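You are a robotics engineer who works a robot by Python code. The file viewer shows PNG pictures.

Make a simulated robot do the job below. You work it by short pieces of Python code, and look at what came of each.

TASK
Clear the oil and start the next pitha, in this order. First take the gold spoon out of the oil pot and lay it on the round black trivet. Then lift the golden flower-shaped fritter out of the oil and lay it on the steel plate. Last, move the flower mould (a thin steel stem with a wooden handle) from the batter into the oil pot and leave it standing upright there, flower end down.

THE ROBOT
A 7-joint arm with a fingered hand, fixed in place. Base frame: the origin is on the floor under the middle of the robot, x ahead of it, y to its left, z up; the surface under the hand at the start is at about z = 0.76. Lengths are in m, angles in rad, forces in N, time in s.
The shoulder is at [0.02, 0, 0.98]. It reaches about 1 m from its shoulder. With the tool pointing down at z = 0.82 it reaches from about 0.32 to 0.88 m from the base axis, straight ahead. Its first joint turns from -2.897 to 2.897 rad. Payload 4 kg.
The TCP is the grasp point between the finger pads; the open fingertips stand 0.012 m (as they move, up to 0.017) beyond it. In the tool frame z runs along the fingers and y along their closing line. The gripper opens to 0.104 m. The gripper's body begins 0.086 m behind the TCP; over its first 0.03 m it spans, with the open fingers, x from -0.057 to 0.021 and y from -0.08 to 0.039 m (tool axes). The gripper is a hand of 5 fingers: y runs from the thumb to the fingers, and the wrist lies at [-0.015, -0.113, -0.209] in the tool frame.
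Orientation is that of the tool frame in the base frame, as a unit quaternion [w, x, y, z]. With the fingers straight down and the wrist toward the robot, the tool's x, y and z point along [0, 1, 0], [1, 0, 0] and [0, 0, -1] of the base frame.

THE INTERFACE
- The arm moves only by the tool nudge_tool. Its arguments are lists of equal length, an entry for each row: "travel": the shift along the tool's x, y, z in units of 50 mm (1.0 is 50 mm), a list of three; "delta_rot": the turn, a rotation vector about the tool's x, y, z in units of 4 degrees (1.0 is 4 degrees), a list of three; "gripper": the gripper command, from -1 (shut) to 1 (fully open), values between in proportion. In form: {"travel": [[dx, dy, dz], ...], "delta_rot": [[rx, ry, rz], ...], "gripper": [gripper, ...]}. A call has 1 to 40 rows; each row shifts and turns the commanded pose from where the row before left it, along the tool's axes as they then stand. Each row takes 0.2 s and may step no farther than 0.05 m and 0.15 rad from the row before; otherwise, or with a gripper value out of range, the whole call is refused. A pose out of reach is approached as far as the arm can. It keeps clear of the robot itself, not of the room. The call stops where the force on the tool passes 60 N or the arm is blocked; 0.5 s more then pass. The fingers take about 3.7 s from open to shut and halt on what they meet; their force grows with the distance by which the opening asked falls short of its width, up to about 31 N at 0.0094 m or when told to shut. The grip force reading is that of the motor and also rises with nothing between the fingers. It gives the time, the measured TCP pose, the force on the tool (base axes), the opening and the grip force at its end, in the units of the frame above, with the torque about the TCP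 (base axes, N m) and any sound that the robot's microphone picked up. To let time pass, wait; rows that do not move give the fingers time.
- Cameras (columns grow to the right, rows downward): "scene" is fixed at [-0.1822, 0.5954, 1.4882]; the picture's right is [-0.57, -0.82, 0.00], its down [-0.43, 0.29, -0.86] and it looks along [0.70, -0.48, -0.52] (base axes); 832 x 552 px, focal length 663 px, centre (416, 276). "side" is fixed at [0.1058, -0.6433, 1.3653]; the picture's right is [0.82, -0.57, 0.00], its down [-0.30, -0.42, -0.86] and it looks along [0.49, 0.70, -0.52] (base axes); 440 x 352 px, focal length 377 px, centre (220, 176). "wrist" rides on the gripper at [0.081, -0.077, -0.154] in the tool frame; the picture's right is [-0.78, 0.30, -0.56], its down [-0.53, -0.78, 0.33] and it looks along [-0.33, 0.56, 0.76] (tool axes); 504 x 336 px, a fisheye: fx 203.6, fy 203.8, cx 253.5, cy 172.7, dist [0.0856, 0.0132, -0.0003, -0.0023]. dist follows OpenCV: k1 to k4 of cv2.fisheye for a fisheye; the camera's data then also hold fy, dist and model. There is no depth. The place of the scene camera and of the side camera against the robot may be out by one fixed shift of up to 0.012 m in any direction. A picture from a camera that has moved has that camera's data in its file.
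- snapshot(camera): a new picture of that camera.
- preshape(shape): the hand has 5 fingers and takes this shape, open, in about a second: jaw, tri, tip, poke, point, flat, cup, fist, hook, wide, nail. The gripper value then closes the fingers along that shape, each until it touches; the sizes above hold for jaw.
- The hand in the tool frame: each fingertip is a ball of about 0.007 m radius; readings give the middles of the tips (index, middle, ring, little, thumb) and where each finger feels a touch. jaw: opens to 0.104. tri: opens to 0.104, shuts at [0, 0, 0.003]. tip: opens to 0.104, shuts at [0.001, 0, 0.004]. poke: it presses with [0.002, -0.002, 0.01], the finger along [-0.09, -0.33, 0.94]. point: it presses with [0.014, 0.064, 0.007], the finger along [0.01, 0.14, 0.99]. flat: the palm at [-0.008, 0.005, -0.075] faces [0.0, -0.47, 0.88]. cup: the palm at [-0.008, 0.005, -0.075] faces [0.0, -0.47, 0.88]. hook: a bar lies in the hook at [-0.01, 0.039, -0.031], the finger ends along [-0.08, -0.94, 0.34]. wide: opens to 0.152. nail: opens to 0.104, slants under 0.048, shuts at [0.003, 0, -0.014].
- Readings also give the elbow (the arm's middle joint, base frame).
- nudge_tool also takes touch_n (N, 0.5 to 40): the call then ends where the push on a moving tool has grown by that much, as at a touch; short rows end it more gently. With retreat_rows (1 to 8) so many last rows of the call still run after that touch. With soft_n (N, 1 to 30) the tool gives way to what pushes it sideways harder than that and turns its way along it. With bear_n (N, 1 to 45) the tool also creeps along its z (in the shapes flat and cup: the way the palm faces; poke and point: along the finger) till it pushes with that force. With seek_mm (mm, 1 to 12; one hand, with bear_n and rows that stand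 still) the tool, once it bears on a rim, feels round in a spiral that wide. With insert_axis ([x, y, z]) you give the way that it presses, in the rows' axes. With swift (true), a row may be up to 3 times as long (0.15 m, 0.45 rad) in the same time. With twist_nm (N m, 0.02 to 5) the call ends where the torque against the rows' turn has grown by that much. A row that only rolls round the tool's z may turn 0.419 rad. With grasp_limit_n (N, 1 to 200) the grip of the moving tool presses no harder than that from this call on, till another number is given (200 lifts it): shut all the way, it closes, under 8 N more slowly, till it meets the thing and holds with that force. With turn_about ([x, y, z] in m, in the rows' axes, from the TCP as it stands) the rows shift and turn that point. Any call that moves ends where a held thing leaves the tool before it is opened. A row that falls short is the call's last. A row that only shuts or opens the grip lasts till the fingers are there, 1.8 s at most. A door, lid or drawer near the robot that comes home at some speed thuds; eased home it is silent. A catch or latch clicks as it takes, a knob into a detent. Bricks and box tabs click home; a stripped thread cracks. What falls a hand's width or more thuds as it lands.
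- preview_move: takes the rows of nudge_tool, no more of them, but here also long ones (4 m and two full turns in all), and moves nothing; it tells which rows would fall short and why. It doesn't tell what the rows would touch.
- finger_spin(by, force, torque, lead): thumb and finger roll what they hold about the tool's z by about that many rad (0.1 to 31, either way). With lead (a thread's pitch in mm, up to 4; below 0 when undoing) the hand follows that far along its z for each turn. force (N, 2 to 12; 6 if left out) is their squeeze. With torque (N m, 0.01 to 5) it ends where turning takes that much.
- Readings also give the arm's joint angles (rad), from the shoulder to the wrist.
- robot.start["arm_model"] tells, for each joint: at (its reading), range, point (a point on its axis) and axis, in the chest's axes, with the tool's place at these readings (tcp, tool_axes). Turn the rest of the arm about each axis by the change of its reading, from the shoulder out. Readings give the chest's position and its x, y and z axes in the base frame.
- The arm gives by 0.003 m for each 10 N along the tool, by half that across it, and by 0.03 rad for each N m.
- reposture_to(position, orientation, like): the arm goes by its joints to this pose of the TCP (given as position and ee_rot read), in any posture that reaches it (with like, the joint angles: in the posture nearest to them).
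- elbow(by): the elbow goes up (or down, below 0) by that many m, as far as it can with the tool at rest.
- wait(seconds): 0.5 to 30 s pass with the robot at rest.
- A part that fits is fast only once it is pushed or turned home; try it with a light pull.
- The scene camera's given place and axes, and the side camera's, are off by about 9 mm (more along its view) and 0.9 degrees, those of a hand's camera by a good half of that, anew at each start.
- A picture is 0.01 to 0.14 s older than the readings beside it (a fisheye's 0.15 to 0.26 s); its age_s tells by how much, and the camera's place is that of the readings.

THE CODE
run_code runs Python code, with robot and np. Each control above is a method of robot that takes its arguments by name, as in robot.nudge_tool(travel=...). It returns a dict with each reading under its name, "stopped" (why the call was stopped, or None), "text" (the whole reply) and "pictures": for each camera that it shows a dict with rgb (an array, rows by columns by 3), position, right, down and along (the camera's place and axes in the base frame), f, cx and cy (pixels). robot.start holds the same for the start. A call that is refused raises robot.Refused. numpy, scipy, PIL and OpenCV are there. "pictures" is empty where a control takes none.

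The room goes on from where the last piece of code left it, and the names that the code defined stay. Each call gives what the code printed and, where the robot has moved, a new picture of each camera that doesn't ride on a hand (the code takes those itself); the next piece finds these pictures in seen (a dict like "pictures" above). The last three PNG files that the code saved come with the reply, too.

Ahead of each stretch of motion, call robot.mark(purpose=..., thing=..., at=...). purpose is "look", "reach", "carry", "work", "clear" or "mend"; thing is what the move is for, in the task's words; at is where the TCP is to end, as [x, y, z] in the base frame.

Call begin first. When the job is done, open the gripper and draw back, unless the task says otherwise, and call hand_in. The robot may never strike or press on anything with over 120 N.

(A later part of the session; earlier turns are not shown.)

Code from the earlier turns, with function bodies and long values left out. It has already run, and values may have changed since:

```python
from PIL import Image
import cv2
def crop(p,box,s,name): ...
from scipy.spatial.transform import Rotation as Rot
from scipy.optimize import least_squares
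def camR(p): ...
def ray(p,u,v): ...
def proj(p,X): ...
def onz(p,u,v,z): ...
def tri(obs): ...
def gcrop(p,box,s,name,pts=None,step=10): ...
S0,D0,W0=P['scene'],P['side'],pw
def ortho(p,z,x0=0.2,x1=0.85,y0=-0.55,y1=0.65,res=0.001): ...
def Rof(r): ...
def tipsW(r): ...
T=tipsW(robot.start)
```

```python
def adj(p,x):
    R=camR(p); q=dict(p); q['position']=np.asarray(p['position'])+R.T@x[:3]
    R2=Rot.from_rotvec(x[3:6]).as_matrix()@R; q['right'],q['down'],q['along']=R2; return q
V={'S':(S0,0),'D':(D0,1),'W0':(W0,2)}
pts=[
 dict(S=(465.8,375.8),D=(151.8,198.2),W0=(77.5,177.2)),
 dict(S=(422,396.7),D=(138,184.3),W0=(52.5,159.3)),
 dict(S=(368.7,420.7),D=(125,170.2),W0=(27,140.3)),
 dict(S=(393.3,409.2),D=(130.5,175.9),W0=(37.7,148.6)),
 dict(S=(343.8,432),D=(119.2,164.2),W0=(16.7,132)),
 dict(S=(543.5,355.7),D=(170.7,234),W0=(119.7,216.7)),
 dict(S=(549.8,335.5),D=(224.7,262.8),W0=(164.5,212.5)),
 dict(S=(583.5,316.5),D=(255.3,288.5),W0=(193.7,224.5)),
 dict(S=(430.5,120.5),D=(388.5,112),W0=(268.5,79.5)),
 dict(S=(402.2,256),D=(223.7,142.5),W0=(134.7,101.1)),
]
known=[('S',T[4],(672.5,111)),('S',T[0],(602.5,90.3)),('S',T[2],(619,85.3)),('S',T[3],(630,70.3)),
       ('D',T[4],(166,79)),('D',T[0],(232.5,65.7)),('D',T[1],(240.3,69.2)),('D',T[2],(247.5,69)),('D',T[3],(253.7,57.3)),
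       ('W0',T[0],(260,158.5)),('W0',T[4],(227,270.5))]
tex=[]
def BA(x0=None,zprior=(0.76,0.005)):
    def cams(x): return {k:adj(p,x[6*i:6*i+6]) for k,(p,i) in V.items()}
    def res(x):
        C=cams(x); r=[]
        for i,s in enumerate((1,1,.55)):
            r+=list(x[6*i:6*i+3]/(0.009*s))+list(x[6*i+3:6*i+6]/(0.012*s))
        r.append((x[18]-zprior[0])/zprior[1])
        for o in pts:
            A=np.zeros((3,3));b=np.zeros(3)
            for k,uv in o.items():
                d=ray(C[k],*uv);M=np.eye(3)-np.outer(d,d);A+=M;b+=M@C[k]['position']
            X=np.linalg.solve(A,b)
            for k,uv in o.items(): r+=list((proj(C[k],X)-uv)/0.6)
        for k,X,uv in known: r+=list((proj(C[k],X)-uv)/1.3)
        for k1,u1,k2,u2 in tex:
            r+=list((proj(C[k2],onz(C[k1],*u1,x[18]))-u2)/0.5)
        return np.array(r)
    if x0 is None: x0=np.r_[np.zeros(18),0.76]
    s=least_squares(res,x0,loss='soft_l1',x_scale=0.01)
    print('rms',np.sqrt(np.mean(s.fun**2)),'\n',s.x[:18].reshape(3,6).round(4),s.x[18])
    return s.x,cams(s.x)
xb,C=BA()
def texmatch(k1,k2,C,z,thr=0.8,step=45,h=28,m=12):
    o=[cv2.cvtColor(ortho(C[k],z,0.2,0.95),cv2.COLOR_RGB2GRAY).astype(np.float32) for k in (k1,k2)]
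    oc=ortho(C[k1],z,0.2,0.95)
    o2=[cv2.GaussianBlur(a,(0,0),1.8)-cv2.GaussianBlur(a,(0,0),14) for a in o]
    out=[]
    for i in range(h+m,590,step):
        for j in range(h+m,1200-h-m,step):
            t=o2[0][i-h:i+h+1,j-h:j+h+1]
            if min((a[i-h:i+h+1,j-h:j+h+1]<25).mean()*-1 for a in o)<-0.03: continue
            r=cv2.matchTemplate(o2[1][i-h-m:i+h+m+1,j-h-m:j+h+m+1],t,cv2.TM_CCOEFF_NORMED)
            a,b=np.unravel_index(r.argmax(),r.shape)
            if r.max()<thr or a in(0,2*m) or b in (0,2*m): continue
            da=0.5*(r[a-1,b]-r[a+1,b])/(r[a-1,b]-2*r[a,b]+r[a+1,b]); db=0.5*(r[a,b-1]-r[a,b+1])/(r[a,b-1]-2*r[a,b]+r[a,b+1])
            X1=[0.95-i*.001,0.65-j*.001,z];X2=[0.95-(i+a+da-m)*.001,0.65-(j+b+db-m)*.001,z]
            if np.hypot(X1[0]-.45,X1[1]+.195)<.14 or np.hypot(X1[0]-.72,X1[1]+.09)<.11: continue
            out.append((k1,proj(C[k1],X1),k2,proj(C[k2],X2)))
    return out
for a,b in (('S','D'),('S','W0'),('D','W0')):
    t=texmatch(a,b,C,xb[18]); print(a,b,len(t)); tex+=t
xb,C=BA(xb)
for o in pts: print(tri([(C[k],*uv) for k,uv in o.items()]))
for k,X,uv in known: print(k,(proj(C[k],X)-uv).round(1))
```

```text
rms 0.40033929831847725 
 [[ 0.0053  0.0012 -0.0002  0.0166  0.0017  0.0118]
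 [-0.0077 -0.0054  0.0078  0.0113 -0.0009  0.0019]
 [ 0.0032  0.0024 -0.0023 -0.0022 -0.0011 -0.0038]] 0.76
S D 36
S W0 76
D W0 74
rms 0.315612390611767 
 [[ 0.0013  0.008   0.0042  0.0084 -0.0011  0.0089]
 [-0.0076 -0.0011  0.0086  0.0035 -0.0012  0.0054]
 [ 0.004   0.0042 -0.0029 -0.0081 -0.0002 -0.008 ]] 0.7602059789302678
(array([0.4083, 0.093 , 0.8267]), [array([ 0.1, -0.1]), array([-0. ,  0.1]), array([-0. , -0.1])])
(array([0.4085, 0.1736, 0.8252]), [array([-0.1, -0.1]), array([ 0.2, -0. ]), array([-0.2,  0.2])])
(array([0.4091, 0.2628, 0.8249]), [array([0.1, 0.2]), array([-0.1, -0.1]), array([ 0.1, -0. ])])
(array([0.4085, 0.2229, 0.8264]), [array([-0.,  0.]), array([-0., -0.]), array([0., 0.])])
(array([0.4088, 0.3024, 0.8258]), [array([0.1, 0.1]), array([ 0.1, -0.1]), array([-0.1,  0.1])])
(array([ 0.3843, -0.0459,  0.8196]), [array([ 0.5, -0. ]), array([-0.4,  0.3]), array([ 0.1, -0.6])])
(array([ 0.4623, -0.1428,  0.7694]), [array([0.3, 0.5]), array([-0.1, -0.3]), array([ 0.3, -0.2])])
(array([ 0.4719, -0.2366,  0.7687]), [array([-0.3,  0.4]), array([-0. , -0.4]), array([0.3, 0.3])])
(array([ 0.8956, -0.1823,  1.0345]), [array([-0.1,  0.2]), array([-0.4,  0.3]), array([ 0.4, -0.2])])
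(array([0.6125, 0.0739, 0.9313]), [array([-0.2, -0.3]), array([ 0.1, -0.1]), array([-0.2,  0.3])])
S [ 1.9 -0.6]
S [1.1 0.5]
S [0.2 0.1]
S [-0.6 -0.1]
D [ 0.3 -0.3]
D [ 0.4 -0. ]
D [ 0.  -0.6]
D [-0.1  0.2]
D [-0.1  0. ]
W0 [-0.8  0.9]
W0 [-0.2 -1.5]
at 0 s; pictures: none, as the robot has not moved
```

```python
S,D,W=C['S'],C['D'],C['W0']
def circ(c,r,n=60):
    a=np.linspace(0,2*np.pi,n,endpoint=False); return np.stack([c[0]+r*np.cos(a),c[1]+r*np.sin(a),np.full(n,c[2])],1)
def fitc(obs,x0):
    def res(x): return [ (np.linalg.norm(onz(p,u,v,x[2])[:2]-x[:2])-x[3]) for p,u,v in obs]
    s=least_squares(res,x0); return s.x.round(4),np.abs(s.fun).max().round(4)
def cv(p,box,s,l): return [(p,box[0]+a/s,box[1]+b/s) for a,b in l]
rim_o=cv(S,(260,230),5,[(97,385),(420,194),(698,360),(390,532),(200,500),(600,484),(200,259)])+cv(W,(30,40),8,[(184,400),(490,168),(777,385),(450,619),(250,545),(700,238)])+cv(D,(70,60),6,[(535,475),(935,468),(740,383),(740,563)])
rim_i=cv(S,(260,230),5,[(148,380),(420,229),(650,360),(390,502),(230,473)])+cv(W,(30,40),8,[(233,400),(490,208),(728,385),(450,577)])+cv(D,(70,60),6,[(570,475),(901,468),(740,401),(740,542)])
print('rim o',fitc(rim_o,[.58,.2,.9,.09])); print('rim i',fitc(rim_i,[.58,.2,.9,.08]))
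oil=cv(S,(260,230),5,[(175,422),(250,357),(420,323),(530,337),(625,392)])+cv(W,(30,40),8,[(280,380),(370,312),(500,286),(640,320),(705,400)])+cv(D,(70,60),6,[(740,473),(860,495),(620,493)])
print('oil',fitc(oil,[.58,.2,.86,.08]))
triv=cv(S,(380,230),4,[(62,195),(240,100),(416,197),(245,294),(110,260),(370,260)])+cv(W,(90,100),6,[(444,215),(575,95),(741,250),(610,369)])+cv(D,(140,170),4.5,[(538,170),(675,85),(850,190),(710,273)])
print('trivet',fitc(triv,[.72,-.09,.78,.08]))
pl=cv(S,(380,230),4,[(527,360),(740,245),(1043,425),(850,549)])+cv(W,(90,100),6,[(283,745),(515,514),(750,745),(520,984)])+cv(D,(140,170),4.5,[(172,490),(410,309),(670,495),(430,685)])
print('plate',fitc(pl,[.44,-.19,.78,.11]))
pli=cv(W,(90,100),6,[(317,745),(515,551),(715,745),(520,953)])+cv(D,(140,170),4.5,[(207,500),(410,347),(631,500)])+cv(S,(380,230),4,[(740,289),(1004,440),(560,360)])
print('plate floor',fitc(pli,[.44,-.19,.765,.09]))
print('mould top',tri([(S,102,366),(D,102.3,75.7)]),'ferrule',tri([(S,118.5,423.5),(D,106,101)]),'batter',tri([(S,141.5,497),(D,111.5,135.7)]))
print('fritter',tri([(W,78.5,96.5),(D,70+686/6,60+520/6)]))
for z in(.84,.85,.86,.87): print(z,onz(W,78.5,96.5,z).round(4),[onz(W,30+a/8,40+b/8,z)[:2].round(3) for a,b in[(372,388),(440,395),(478,432)]],[onz(S,260+a/5,230+b/5,z)[:2].round(3) for a,b in[(300,474),(370,463),(440,480)]])
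# spoon centreline
sS=cv(S,(260,230),5,[(711,130),(680,168),(640,215),(600,270),(570,318),(545,365),(530,400),(520,428),(490,460)])
sW=cv(W,(30,40),8,[(838,489),(790,488),(740,487),(690,488),(650,490),(615,497),(585,510),(560,525),(520,525),(480,530)])
uvW=np.array([o[1:] for o in sW]); tt=np.linspace(0,len(uvW)-1,400); dW=np.stack([np.interp(tt,range(len(uvW)),uvW[:,i]) for i in(0,1)],1)
for o in sS:
    best=min(((np.abs(np.array(e)).sum(),tuple(X),tuple(uv)) for uv in dW for X,e in [tri([o,(W,*uv)])]))
    print(np.round(best[1],4),round(best[0],1),np.round(best[2],1))
```

```text
rim o (array([0.5956, 0.2009, 0.8991, 0.0944]), np.float64(0.0052))
rim i (array([0.5953, 0.2017, 0.8979, 0.0774]), np.float64(0.0018))
oil (array([0.5948, 0.2023, 0.8573, 0.0807]), np.float64(0.0027))
trivet (array([ 0.7238, -0.0887,  0.7751,  0.09  ]), np.float64(0.0028))
plate (array([ 0.4503, -0.1913,  0.7791,  0.114 ]), np.float64(0.0013))
plate floor (array([ 0.4502, -0.1911,  0.7653,  0.099 ]), np.float64(0.0021))
mould top (array([0.4807, 0.5561, 1.0072]), [array([0.1, 0.3]), array([ 0. , -0.1])]) ferrule (array([0.4799, 0.5574, 0.9225]), [array([-0., -0.]), array([-0.,  0.])]) batter (array([0.4795, 0.5573, 0.7964]), [array([-0.2, -0.4]), array([-0.1,  0.1])])
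fritter (array([0.5753, 0.224 , 0.8654]), [array([ 1.5, -0.8]), array([-1.5,  0.4])])
0.84 [0.5838 0.2415 0.84  ] [array([0.601, 0.266]), array([0.614, 0.246]), array([0.611, 0.224])] [array([0.63 , 0.223]), array([0.623, 0.201]), array([0.602, 0.187])]
0.85 [0.5787 0.235  0.85  ] [array([0.595, 0.259]), array([0.608, 0.239]), array([0.605, 0.218])] [array([0.617, 0.229]), array([0.61 , 0.207]), array([0.589, 0.193])]
0.86 [0.5736 0.2285 0.86  ] [array([0.59 , 0.252]), array([0.603, 0.233]), array([0.599, 0.212])] [array([0.605, 0.235]), array([0.597, 0.214]), array([0.577, 0.2  ])]
0.87 [0.5684 0.222  0.87  ] [array([0.584, 0.245]), array([0.597, 0.226]), array([0.594, 0.205])] [array([0.592, 0.241]), array([0.585, 0.22 ]), array([0.565, 0.206])]
[0.6029 0.0797 0.9371] 0.0 [130.4 101. ]
[0.6016 0.0926 0.9276] 0.0 [125.6 100.9]
[0.6037 0.107  0.9134] 0.0 [121.2 100.9]
[0.5985 0.1258 0.9014] 0.0 [113.9 101.1]
[0.5938 0.1404 0.8906] 0.0 [108.2 101.9]
[0.5916 0.1516 0.8777] 0.0 [104.4 103.2]
[0.5895 0.1588 0.8679] 0.0 [101.9 104.5]
[0.5853 0.1652 0.8618] 0.0 [ 99.  105.6]
[0.592  0.1731 0.8482] 0.0 [ 98.7 105.6]
at 0 s; pictures: none, as the robot has not moved
```

```python
print(onz(S,260+600/5,230+270/5,0.901),onz(W,30+695/8,40+488/8,0.901))
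tip=np.array([0.6125,0.0739,0.9313])
line=[tip,[0.607,0.098,0.917],[0.601,0.124,0.901],[0.597,0.142,0.887],[0.592,0.16,0.865]]
pp=list(circ([0.5955,0.2015,0.899],0.0774))+list(circ([0.5955,0.2015,0.899],0.0944))+line
gcrop(S,(270,240,420,370),7,'a.png',pp)
gcrop(D,(150,115,240,180),12,'b.png',pp)
gcrop(W,(45,50,145,130),11,'c.png',pp)
```

```text
[0.5992357  0.12547806 0.901     ] [0.60398258 0.12058678 0.901     ]
at 0 s; pictures: a.png, b.png, c.png
```

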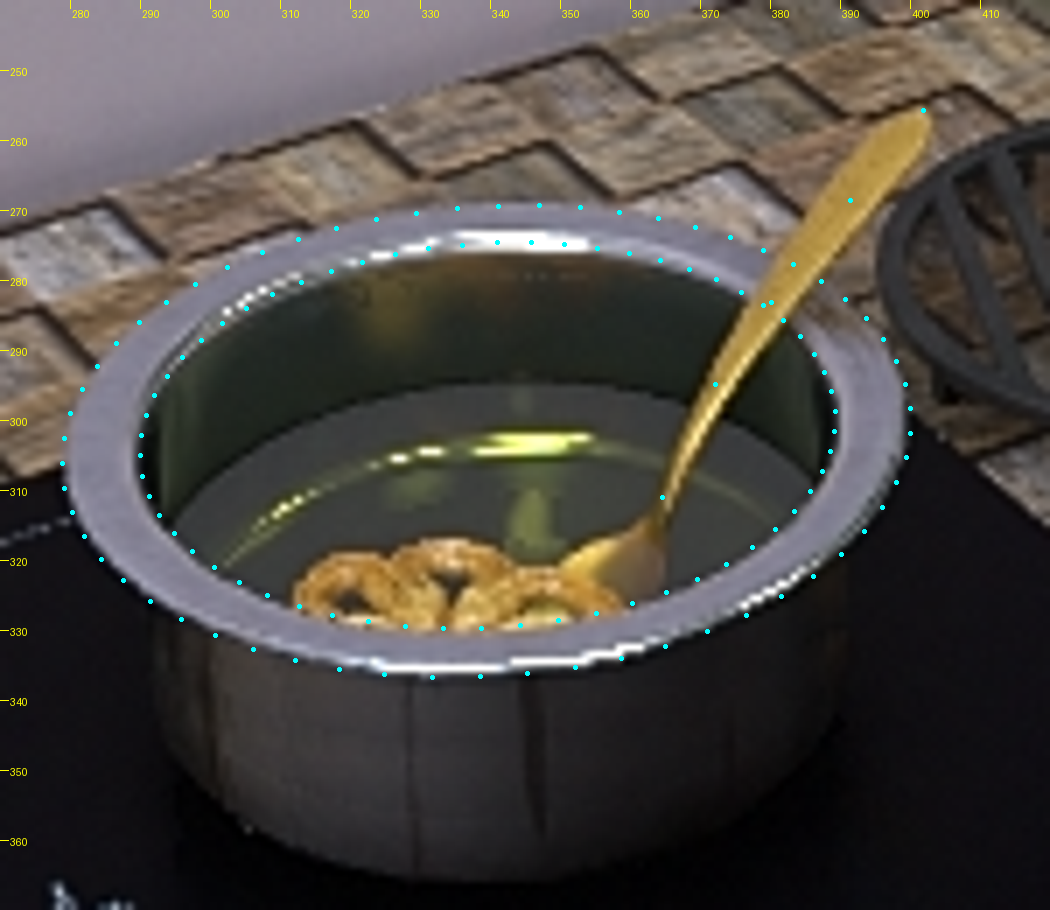

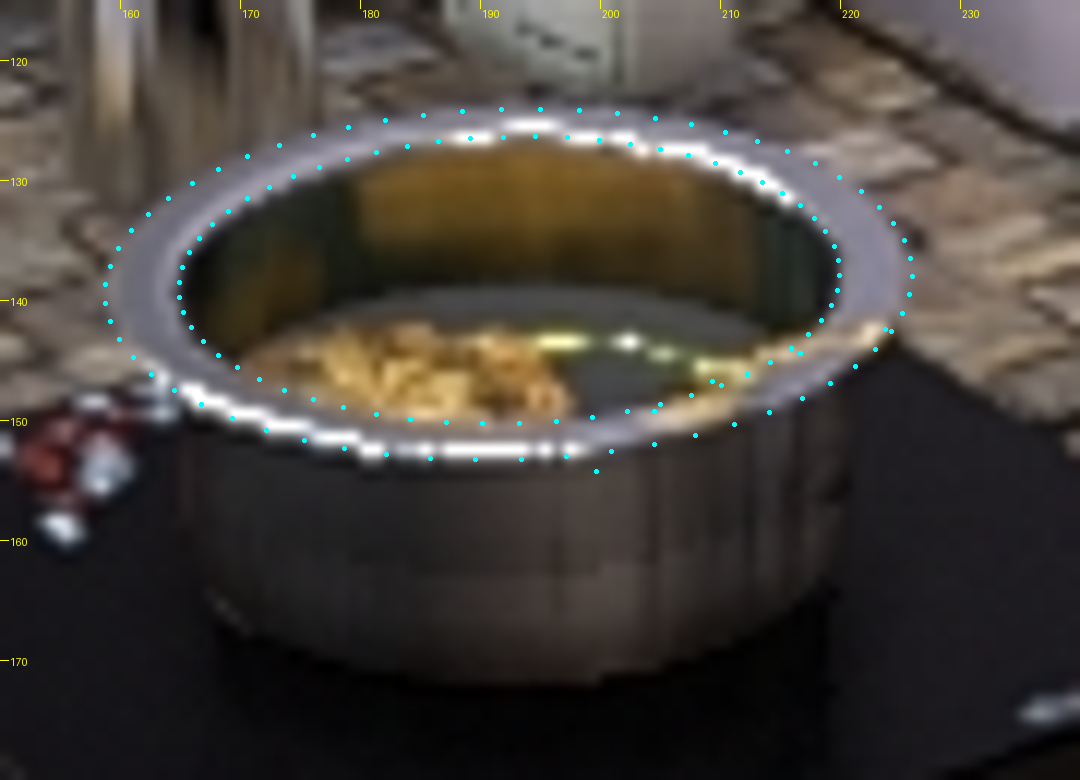

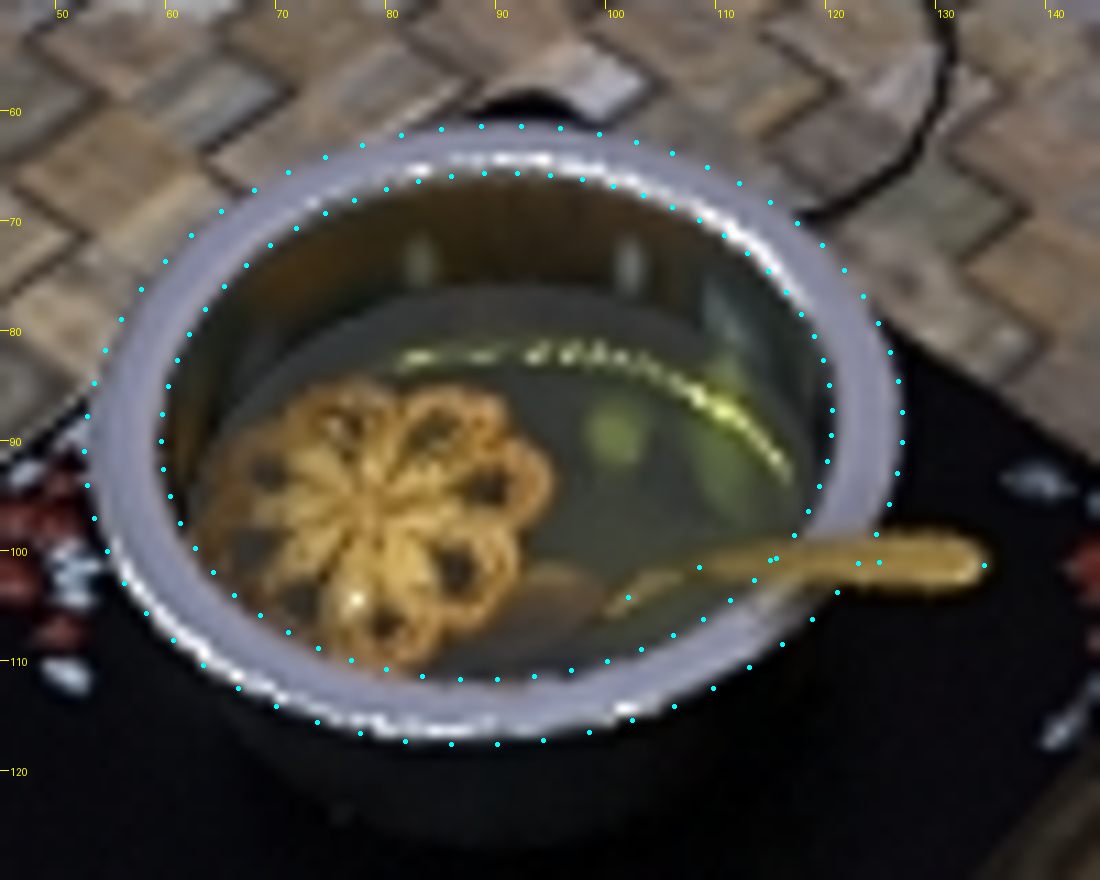

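```python
from scipy.spatial.transform import Slerp
from scipy.interpolate import PchipInterpolator
last=robot.start
def G(gap): return float(np.clip(gap/0.104*2-1,-1,1))
def cur(): return np.array(last['position'],float),Rof(last)
def rows_from(poses,p0,R0):
    tr=[];dr=[]
    for p,R in poses:
        tr.append((R0.T@(p-p0)/0.05).tolist()); dr.append((Rot.from_matrix(R0.T@R).as_rotvec()/np.radians(4)).tolist()); p0,R0=p,R
    return tr,dr
def path(wps,v=0.04,w=0.12,start=None,ramp=0.25,nmin=3):
    p0,R0=start or cur(); Ps=[p0]+[np.array(a,float) for a,b in wps]; Rs=[R0]+[b for a,b in wps]
    L=[max(np.linalg.norm(Ps[i+1]-Ps[i])/v,Rot.from_matrix(Rs[i].T@Rs[i+1]).magnitude()/w,1e-3) for i in range(len(wps))]
    t=np.r_[0,np.cumsum(L)]; f=PchipInterpolator(t,np.array(Ps)); sl=Slerp(t,Rot.from_matrix(np.array(Rs)))
    n=max(nmin,int(np.ceil(t[-1]/(1-ramp))))
    while True:
        u=(np.arange(n)+.5)/n; vel=np.minimum(1,np.minimum(u,1-u)/max(ramp,1e-6)); s=np.minimum(np.cumsum(vel)/vel.sum()*t[-1],t[-1])
        poses=[(f(a),sl(a).as_matrix()) for a in s]; tr,dr=rows_from(poses,p0,R0)
        if max(np.linalg.norm(tr,axis=1))<0.98 and max(np.linalg.norm(dr,axis=1))*np.radians(4)<0.147: return tr,dr
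        n+=1
def show(r):
    global last
    last=r; print(r['text'])
def go(wps,g,v=0.04,w=0.12,ramp=0.25,nmin=3,**kw):
    tr,dr=path(wps,v,w,ramp=ramp,nmin=nmin)
    gs=[g]*len(tr) if np.isscalar(g) else [float(g((i+1)/len(tr))) for i in range(len(tr))]
    show(robot.nudge_tool(travel=tr,delta_rot=dr,gripper=gs,**kw))
    p,R=cur(); print('rows',len(tr),'err',(p-wps[-1][0]).round(4),np.degrees(Rot.from_matrix(R.T@wps[-1][1]).magnitude()).round(2))
def prev(wps):
    tr,dr=rows_from([(np.array(a,float),b) for a,b in wps],*cur())
    print(robot.preview_move(travel=tr,delta_rot=dr,gripper=[0]*len(tr))['text'])
Rd=np.array([[0,1,0],[1,0,0],[0,0,-1.]]).T
def RR(yaw=0,rx=0,ry=0): return Rot.from_euler('z',yaw,degrees=True).as_matrix()@Rd@Rot.from_euler('YX',[ry,rx],degrees=True).as_matrix()
Rs=RR(13,0,-31); print(Rs.round(3))
gs=np.array([0.6078,0.0947,0.9190])-0.002*Rs[:,2]
pre=gs-0.065*Rs[:,2]
prev([(pre,Rs),(gs,Rs),(gs+[.015,-.07,.1],Rs),([0.72,-0.15,0.80],RR(0,0,3))])
```

```text
[[-0.193  0.974  0.116]
 [ 0.835  0.225 -0.502]
 [-0.515  0.    -0.857]]
every row is in reach
fingertips at the last pose, as now bent (base frame): [[0.779, -0.143, 0.798], [0.78, -0.16, 0.796], [0.78, -0.177, 0.799], [0.778, -0.193, 0.817], [0.662, -0.149, 0.799]]
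at 0 s; pictures: scene, side
```

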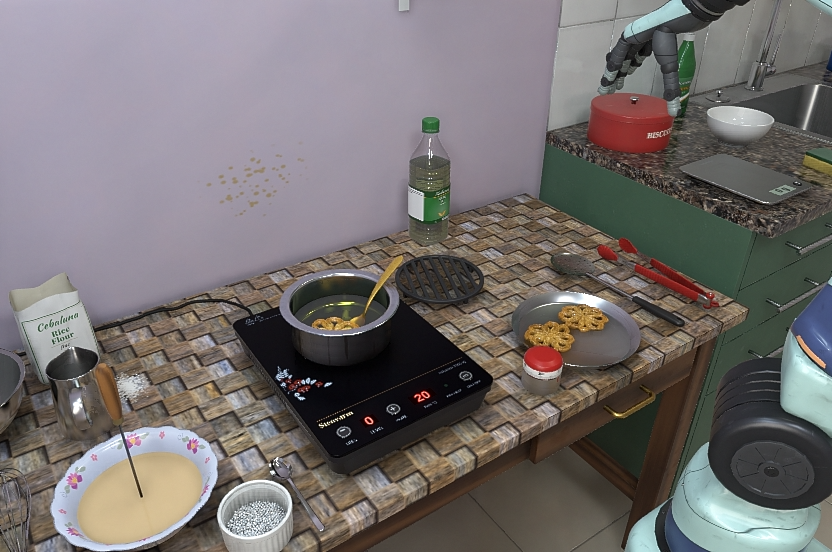

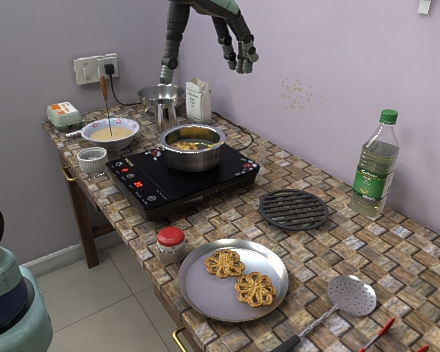

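```python
robot.mark(purpose='reach',thing='gold spoon',at=gs.tolist())
show(robot.preshape(shape='tri'))
go([(gs-0.13*Rs[:,2]+[-0.02,-0.05,0],RR(12,0,-28)),(pre,Rs)],G(0.04))
def snapw():
    r=robot.snapshot(camera='wrist'); return r['pictures']['wrist']
W1=snapw(); T1=tipsW(last); r1=last
gcrop(adj(W1,xb[12:18]),(60,20,400,300),3.5,'a.png',pp+list(T1),step=20)
```

```text
time: 0.9
position: [0.394, -0.1761, 1.2093]
ee_rot: [0.0, 0.707, 0.707, 0.0]
ft_force: [-0.4, -0.1, -0.5]
torque: [-0.01, -0.02, 0.02]
finger_gap: 0.1018
gripper_force: 0.0
shape: tri
fingertips: [[0.008, 0.0583, 0.0027], [-0.0092, 0.0588, 0.0045], [-0.0246, -0.008, -0.0503], [-0.0371, -0.0088, -0.0555], [-0.0003, -0.0592, 0.002]]
joint angles: [-0.518, -0.255, -0.89, 1.541, 0.052, 1.164, -0.422]
elbow: [-0.0608, -0.0475, 1.3481]
chest position: [-0.0004, 0.0, 0.98]
chest axes: [[1.0, 0.0, 0.0], [0.0, 1.0, 0.0], [0.0, 0.0, 1.0]]
time: 4.3
position: [0.6015, 0.1274, 0.9774]
ee_rot: [0.208, 0.6, 0.755, -0.164]
ft_force: [0.2, 0.4, 0.6]
torque: [0.02, -0.01, -0.06]
finger_gap: 0.0403
gripper_force: 0.1
shape: tri
fingertips: [[0.0081, 0.0276, 0.0038], [-0.0095, 0.0269, 0.0036], [-0.0246, -0.0072, -0.0548], [-0.0358, -0.008, -0.0611], [0.0009, -0.0277, 0.0029]]
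joint angles: [-0.714, 0.424, -0.401, 1.623, -0.684, 0.607, 0.454]
elbow: [0.1359, 0.103, 1.326]
joints allow a turn about the tool's z of: [2.443, -2.269]
chest position: [-0.0004, 0.0, 0.98]
chest axes: [[1.0, 0.0, 0.0], [0.0, 1.0, 0.0], [0.0, 0.0, 1.0]]
rows 15 err [ 0.0015 -0.0009  0.001 ] 0.32
at 4 s; pictures: scene, side, a.png
```

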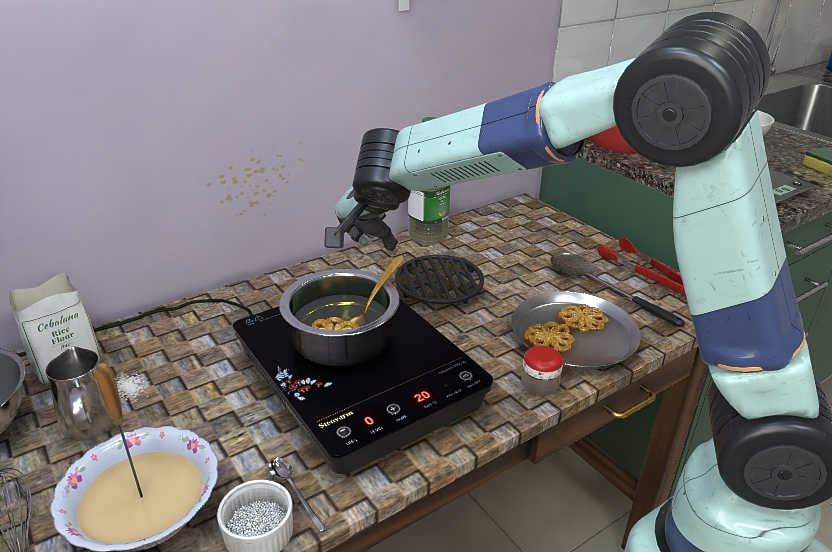

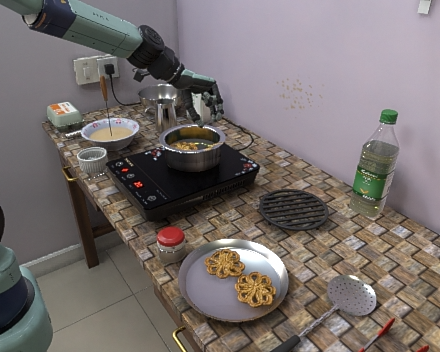

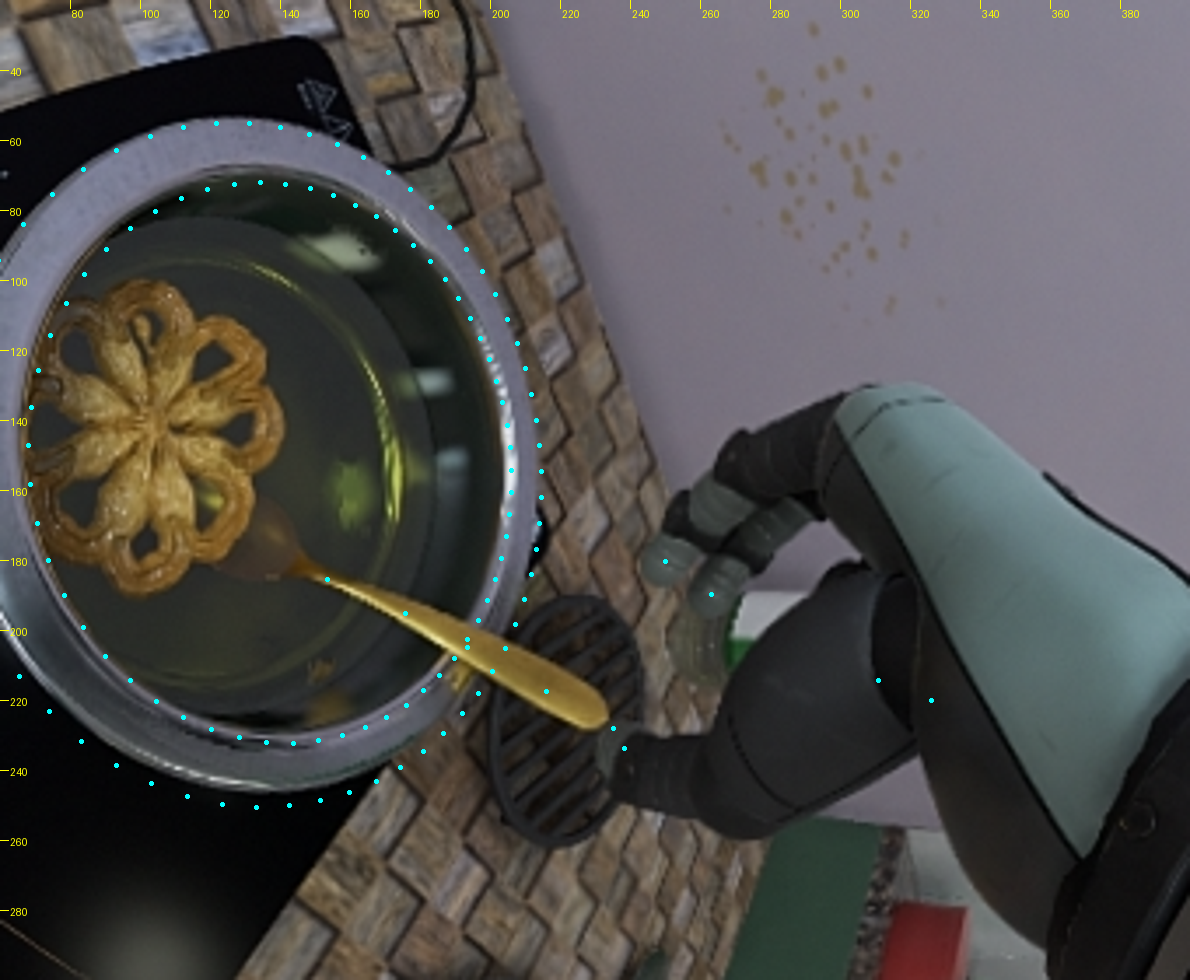

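```python
W1=snapw(); V['W1']=(W1,2); C['W1']=adj(W1,xb[12:18])
pts[-1]['W1']=(60+608/3.5,20+718/3.5)
known+=[('W1',T1[0],(60+665/3.5,20+563/3.5)),('W1',T1[1],(60+713/3.5,20+594/3.5)),('W1',T1[4],(60+625/3.5,20+752/3.5))]
for a in ('S','W0'):
    t=texmatch(a,'W1',C,xb[18],thr=0.75); print(len(t)); tex+=t
xb,C=BA(xb); S,D,W,Wb=C['S'],C['D'],C['W0'],C['W1']
print(tri([(C[k],*uv) for k,uv in pts[-1].items()]))
gcrop(Wb,(0,0,504,336),2.5,'a.png',step=20)
gcrop(adj(seen['scene'],xb[:6]),(310,170,420,300),8,'b.png',T1)
gcrop(adj(seen['side'],xb[6:12]),(160,70,240,160),10,'c.png',T1)
sB=cv(Wb,(60,20),3.5,[(608,718),(560,692),(510,664),(460,637),(410,612),(360,590),(310,569),(260,545),(200,510)])
sS=[(S,o[1],o[2]) for o in sS]; sW=[(W,o[1],o[2]) for o in sW]
def curve(A,B):
    uvW=np.array([o[1:] for o in B]); tt=np.linspace(0,len(uvW)-1,300); dW=np.stack([np.interp(tt,range(len(uvW)),uvW[:,i]) for i in(0,1)],1)
    for o in A:
        best=min(((np.abs(np.array(e)).sum(),tuple(X),tuple(uv)) for uv in dW for X,e in [tri([o,(B[0][0],*uv)])]))
        print(np.round(best[1],4),round(best[0],1),np.round(best[2],1))
curve(sB,sW); print(); curve(sB,sS)
print('fritter',tri([(W,78.5,96.5),(Wb,60+153/3.5,20+425/3.5)]))
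```

```text
44
52
rms 0.3276205638284995 
 [[-0.0043  0.0098 -0.002   0.0085 -0.004   0.0077]
 [-0.0089  0.0006  0.0043  0.0037 -0.0036  0.0037]
 [ 0.0044  0.0038 -0.0035 -0.0063 -0.0002 -0.0101]] 0.7559355993643052
(array([0.6153, 0.0752, 0.9282]), [array([-0.3, -0.3]), array([ 0.2, -0. ]), array([-0.2,  0.3]), array([0. , 0.1])])
[0.6147 0.0763 0.929 ] 0.0 [134.  101.1]
[0.6106 0.0936 0.9186] 0.0 [127.1 101. ]
[0.6067 0.1107 0.908 ] 0.0 [120.5 100.9]
[0.6028 0.1265 0.8976] 0.0 [114.5 101.1]
[0.5987 0.141  0.8868] 0.0 [109.1 101.7]
[0.5951 0.1534 0.8739] 0.0 [104.6 103.1]
[0.5922 0.1647 0.8583] 0.0 [100.8 105.1]
[0.5866 0.1795 0.8491] 0.0 [ 95.4 105.6]
[0.583  0.1977 0.834 ] 0.7 [ 90.  106.2]

[0.6164 0.0739 0.9269] 0.2 [402.2 256. ]
[0.6117 0.0922 0.9172] 0.0 [394.6 265.3]
[0.6069 0.1105 0.9078] 0.0 [386.9 274.5]
[0.603  0.1263 0.8974] 0.4 [380.2 283.7]
[0.5993 0.1403 0.8858] 0.3 [374.2 293.2]
[0.5956 0.153  0.873 ] 0.0 [368.9 303.2]
[0.5936 0.1635 0.8556] 0.0 [364.4 314.6]
[0.5851 0.1806 0.8526] 0.0 [358. 322.]
[0.5645 0.2002 0.872 ] 13.6 [358. 322.]
fritter (array([0.5767, 0.2315, 0.856 ]), [array([ 0., -0.]), array([-0.1,  0. ])])
at 4 s; pictures: a.png, b.png, c.png
```

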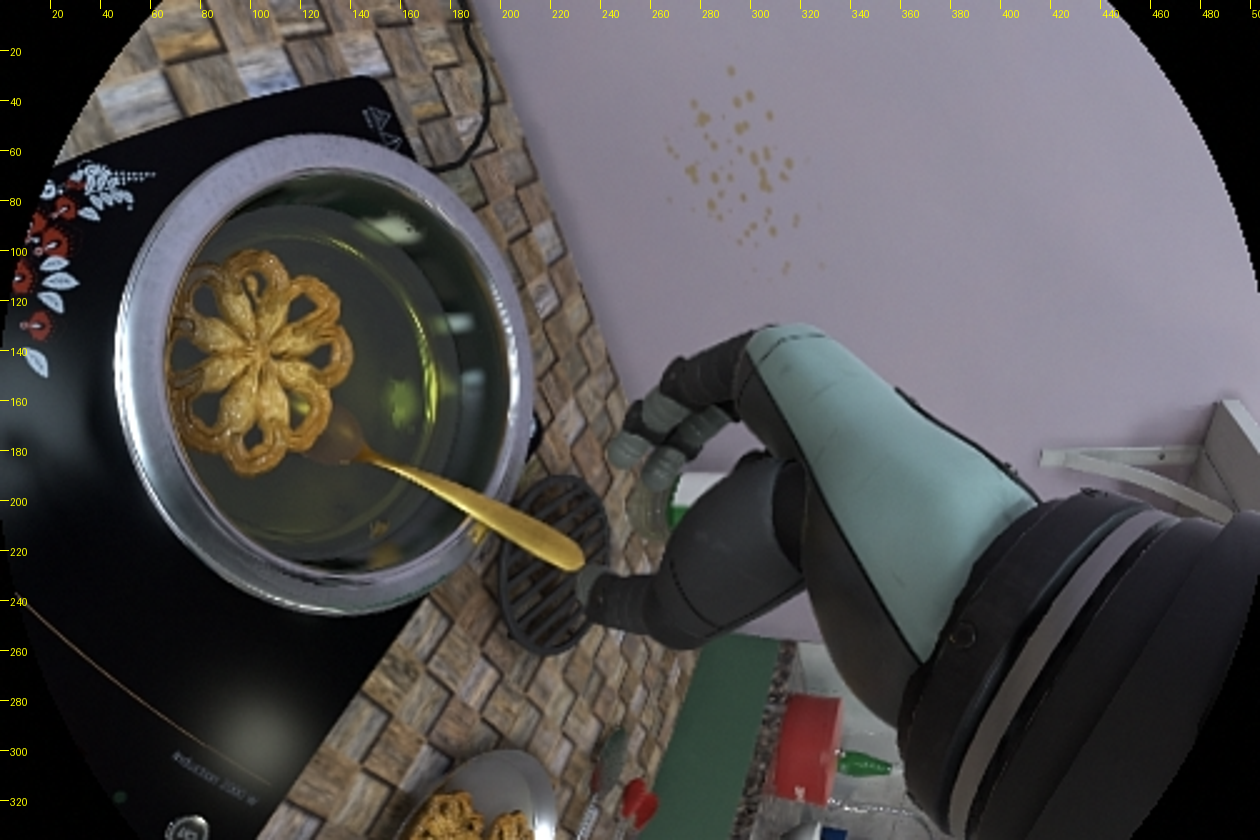

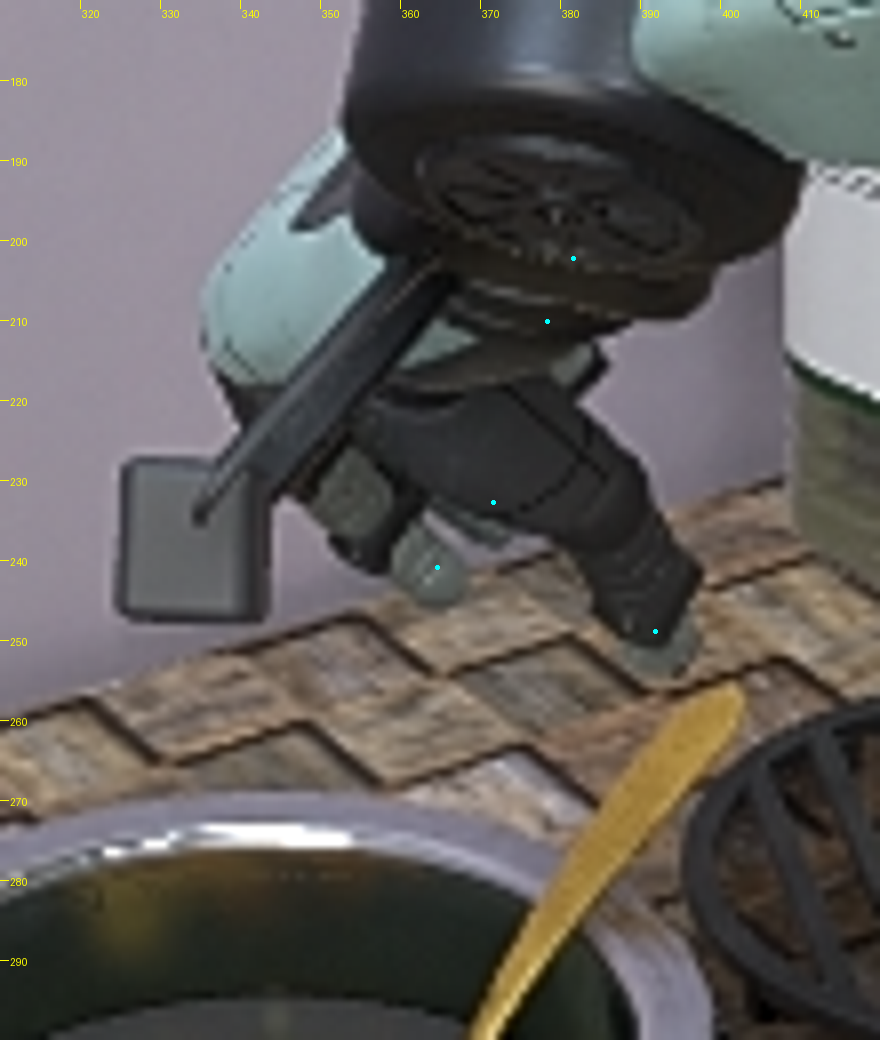

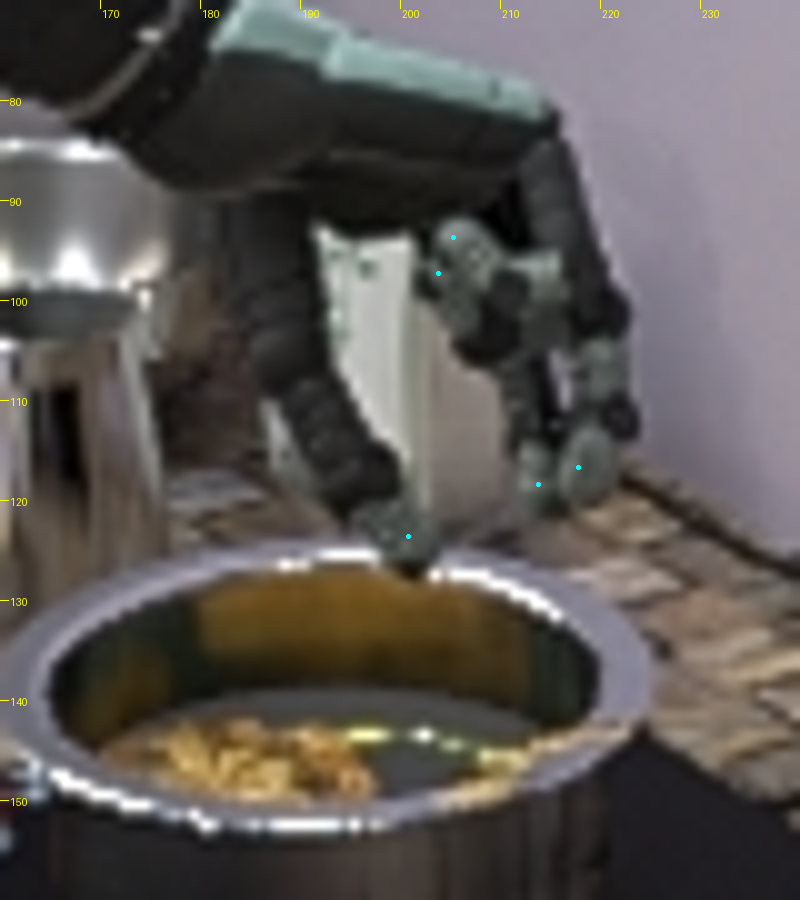

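```python
gs=np.array([0.6103,0.096,0.916])-0.0015*Rs[:,2]
robot.mark(purpose='reach',thing='gold spoon',at=gs.tolist())
go([(gs,Rs)],G(0.03),v=0.015)
W2=snapw(); T2=tipsW(last)
gcrop(adj(W2,xb[12:18]),(150,130,320,260),7,'a.png',T2)
gcrop(adj(robot.snapshot(camera='side')['pictures']['side'],xb[6:12]),(170,100,250,170),12,'b.png',T2)
gcrop(adj(robot.snapshot(camera='scene')['pictures']['scene'],xb[:6]),(330,220,440,330),8,'c.png',T2)
```

```text
time: 6.1
position: [0.6115, 0.0974, 0.9168]
ee_rot: [0.208, 0.598, 0.755, -0.169]
ft_force: [-0.8, -0.7, -0.3]
torque: [0.02, 0.0, -0.01]
finger_gap: 0.0302
gripper_force: 0.0
shape: tri
fingertips: [[0.0084, 0.0216, 0.0037], [-0.0089, 0.022, 0.0043], [-0.0246, -0.0072, -0.0548], [-0.0373, -0.008, -0.0616], [-0.0002, -0.0228, 0.003]]
joint angles: [-0.689, 0.511, -0.452, 1.693, -0.738, 0.445, 0.534]
elbow: [0.1607, 0.1172, 1.3117]
joints allow a turn about the tool's z of: [2.618, -2.618]
chest position: [-0.0004, 0.0, 0.98]
chest axes: [[1.0, 0.0, 0.0], [0.0, 1.0, 0.0], [0.0, 0.0, 1.0]]
rows 7 err [ 0.0014  0.0006 -0.0005] 0.4
at 6 s; pictures: scene, side, a.png, b.png, c.png
```

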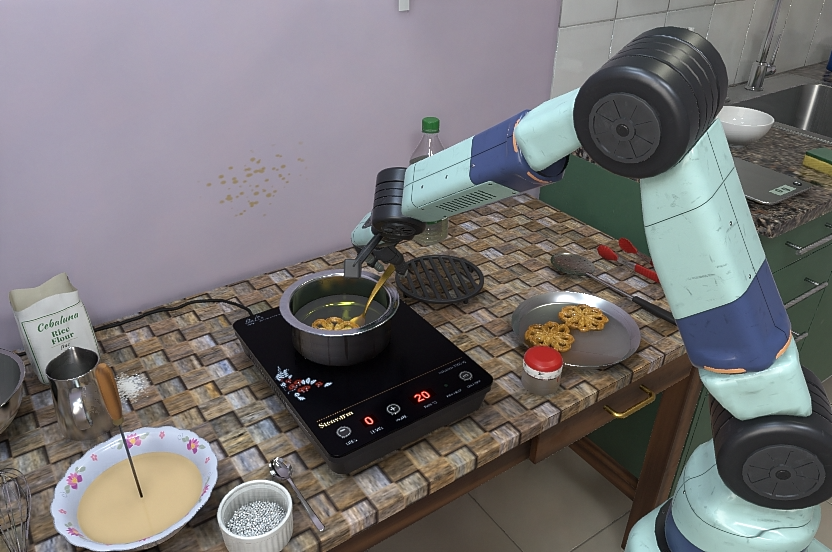

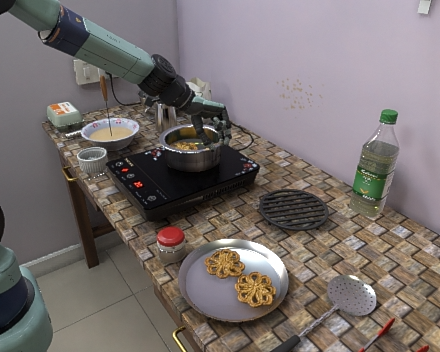

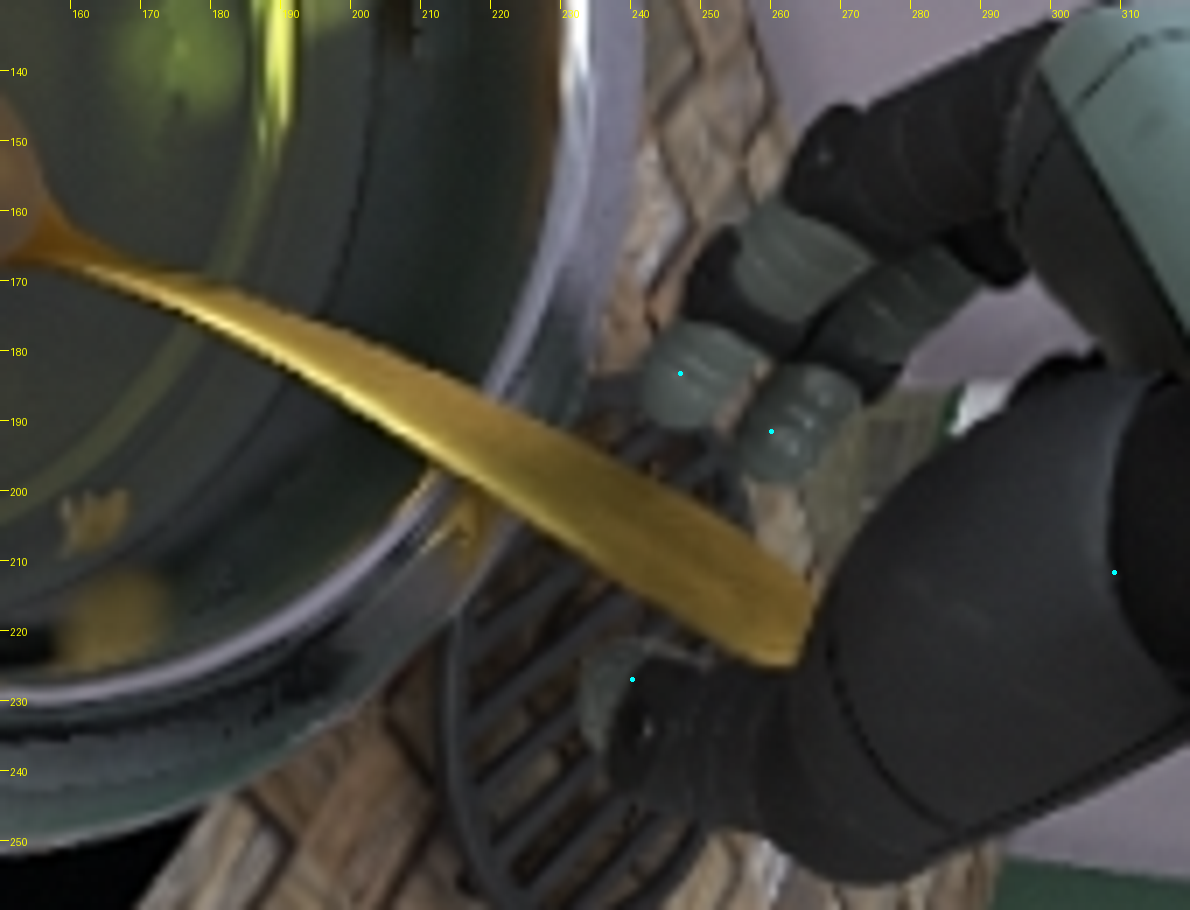

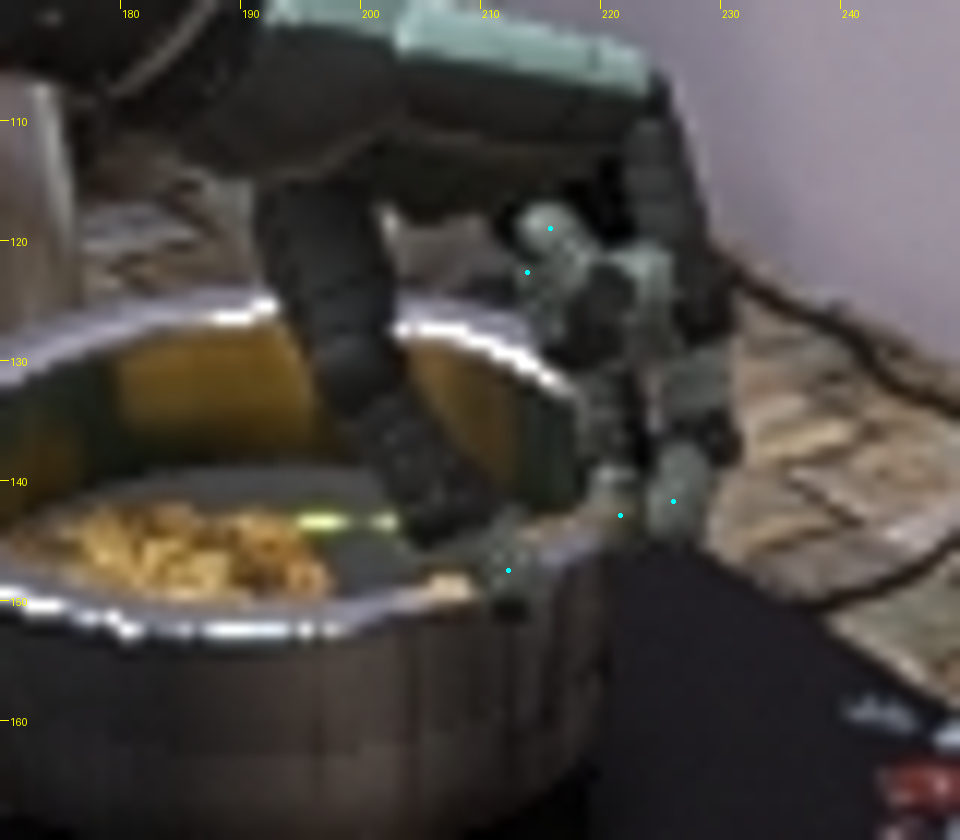

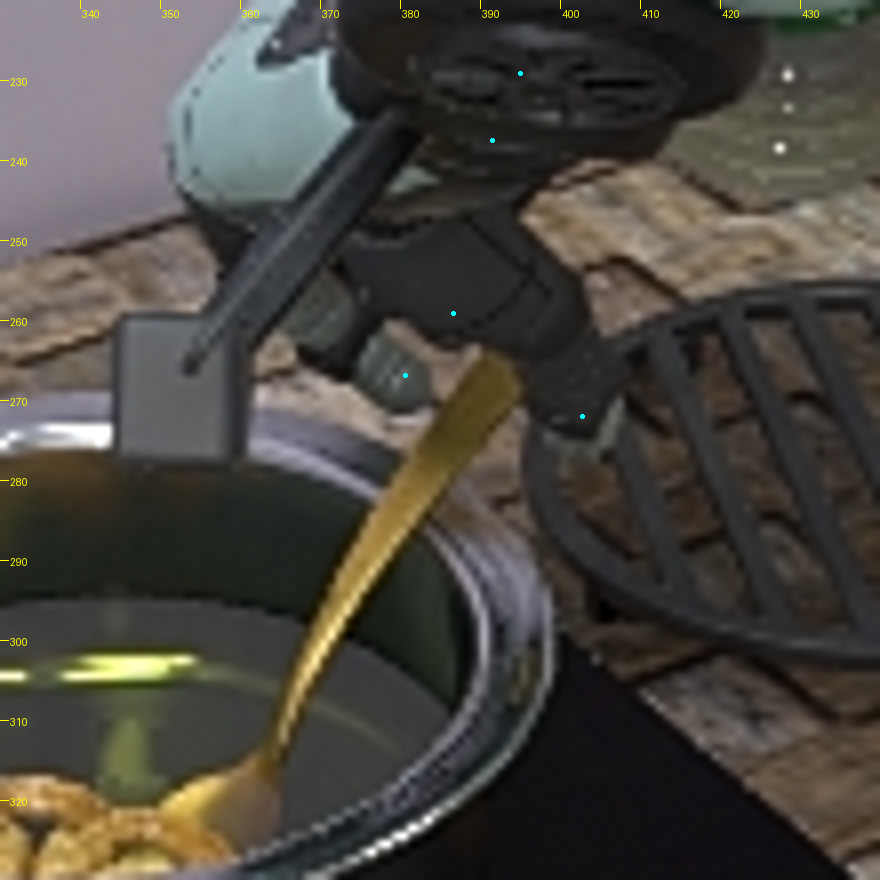

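```python
def grip(g,n=1,**kw): show(robot.nudge_tool(travel=[[0,0,0]]*n,delta_rot=[[0,0,0]]*n,gripper=[g]*n,**kw))
def snap(c):
    p=robot.snapshot(camera=c)['pictures'][c]; i={'scene':0,'side':1,'wrist':2}[c]; return adj(p,xb[6*i:6*i+6])
grip(-1,2,grasp_limit_n=10)
gcrop(snap('wrist'),(60,70,320,260),4.5,'a.png',tipsW(last))
```

```text
time: 8.5
position: [0.6114, 0.0976, 0.9167]
ee_rot: [0.208, 0.598, 0.755, -0.169]
ft_force: [0.3, -0.7, -0.1]
mean force: [-0.07, -0.01, 0.15]
torque: [-0.02, -0.01, 0.03]
finger_gap: 0.0002
gripper_force: 10.1
shape: tri
fingertips: [[0.0093, 0.0043, 0.0034], [-0.0082, 0.0012, 0.0044], [-0.0246, -0.0068, -0.0618], [-0.0362, -0.0069, -0.0673], [0.0015, -0.0026, 0.0024]]
joint angles: [-0.689, 0.511, -0.452, 1.693, -0.74, 0.445, 0.534]
elbow: [0.1607, 0.1172, 1.3117]
joints allow a turn about the tool's z of: [2.618, -2.618]
chest position: [-0.0004, 0.0, 0.98]
chest axes: [[1.0, 0.0, 0.0], [0.0, 1.0, 0.0], [0.0, 0.0, 1.0]]
at 9 s; pictures: scene, side, a.png
```

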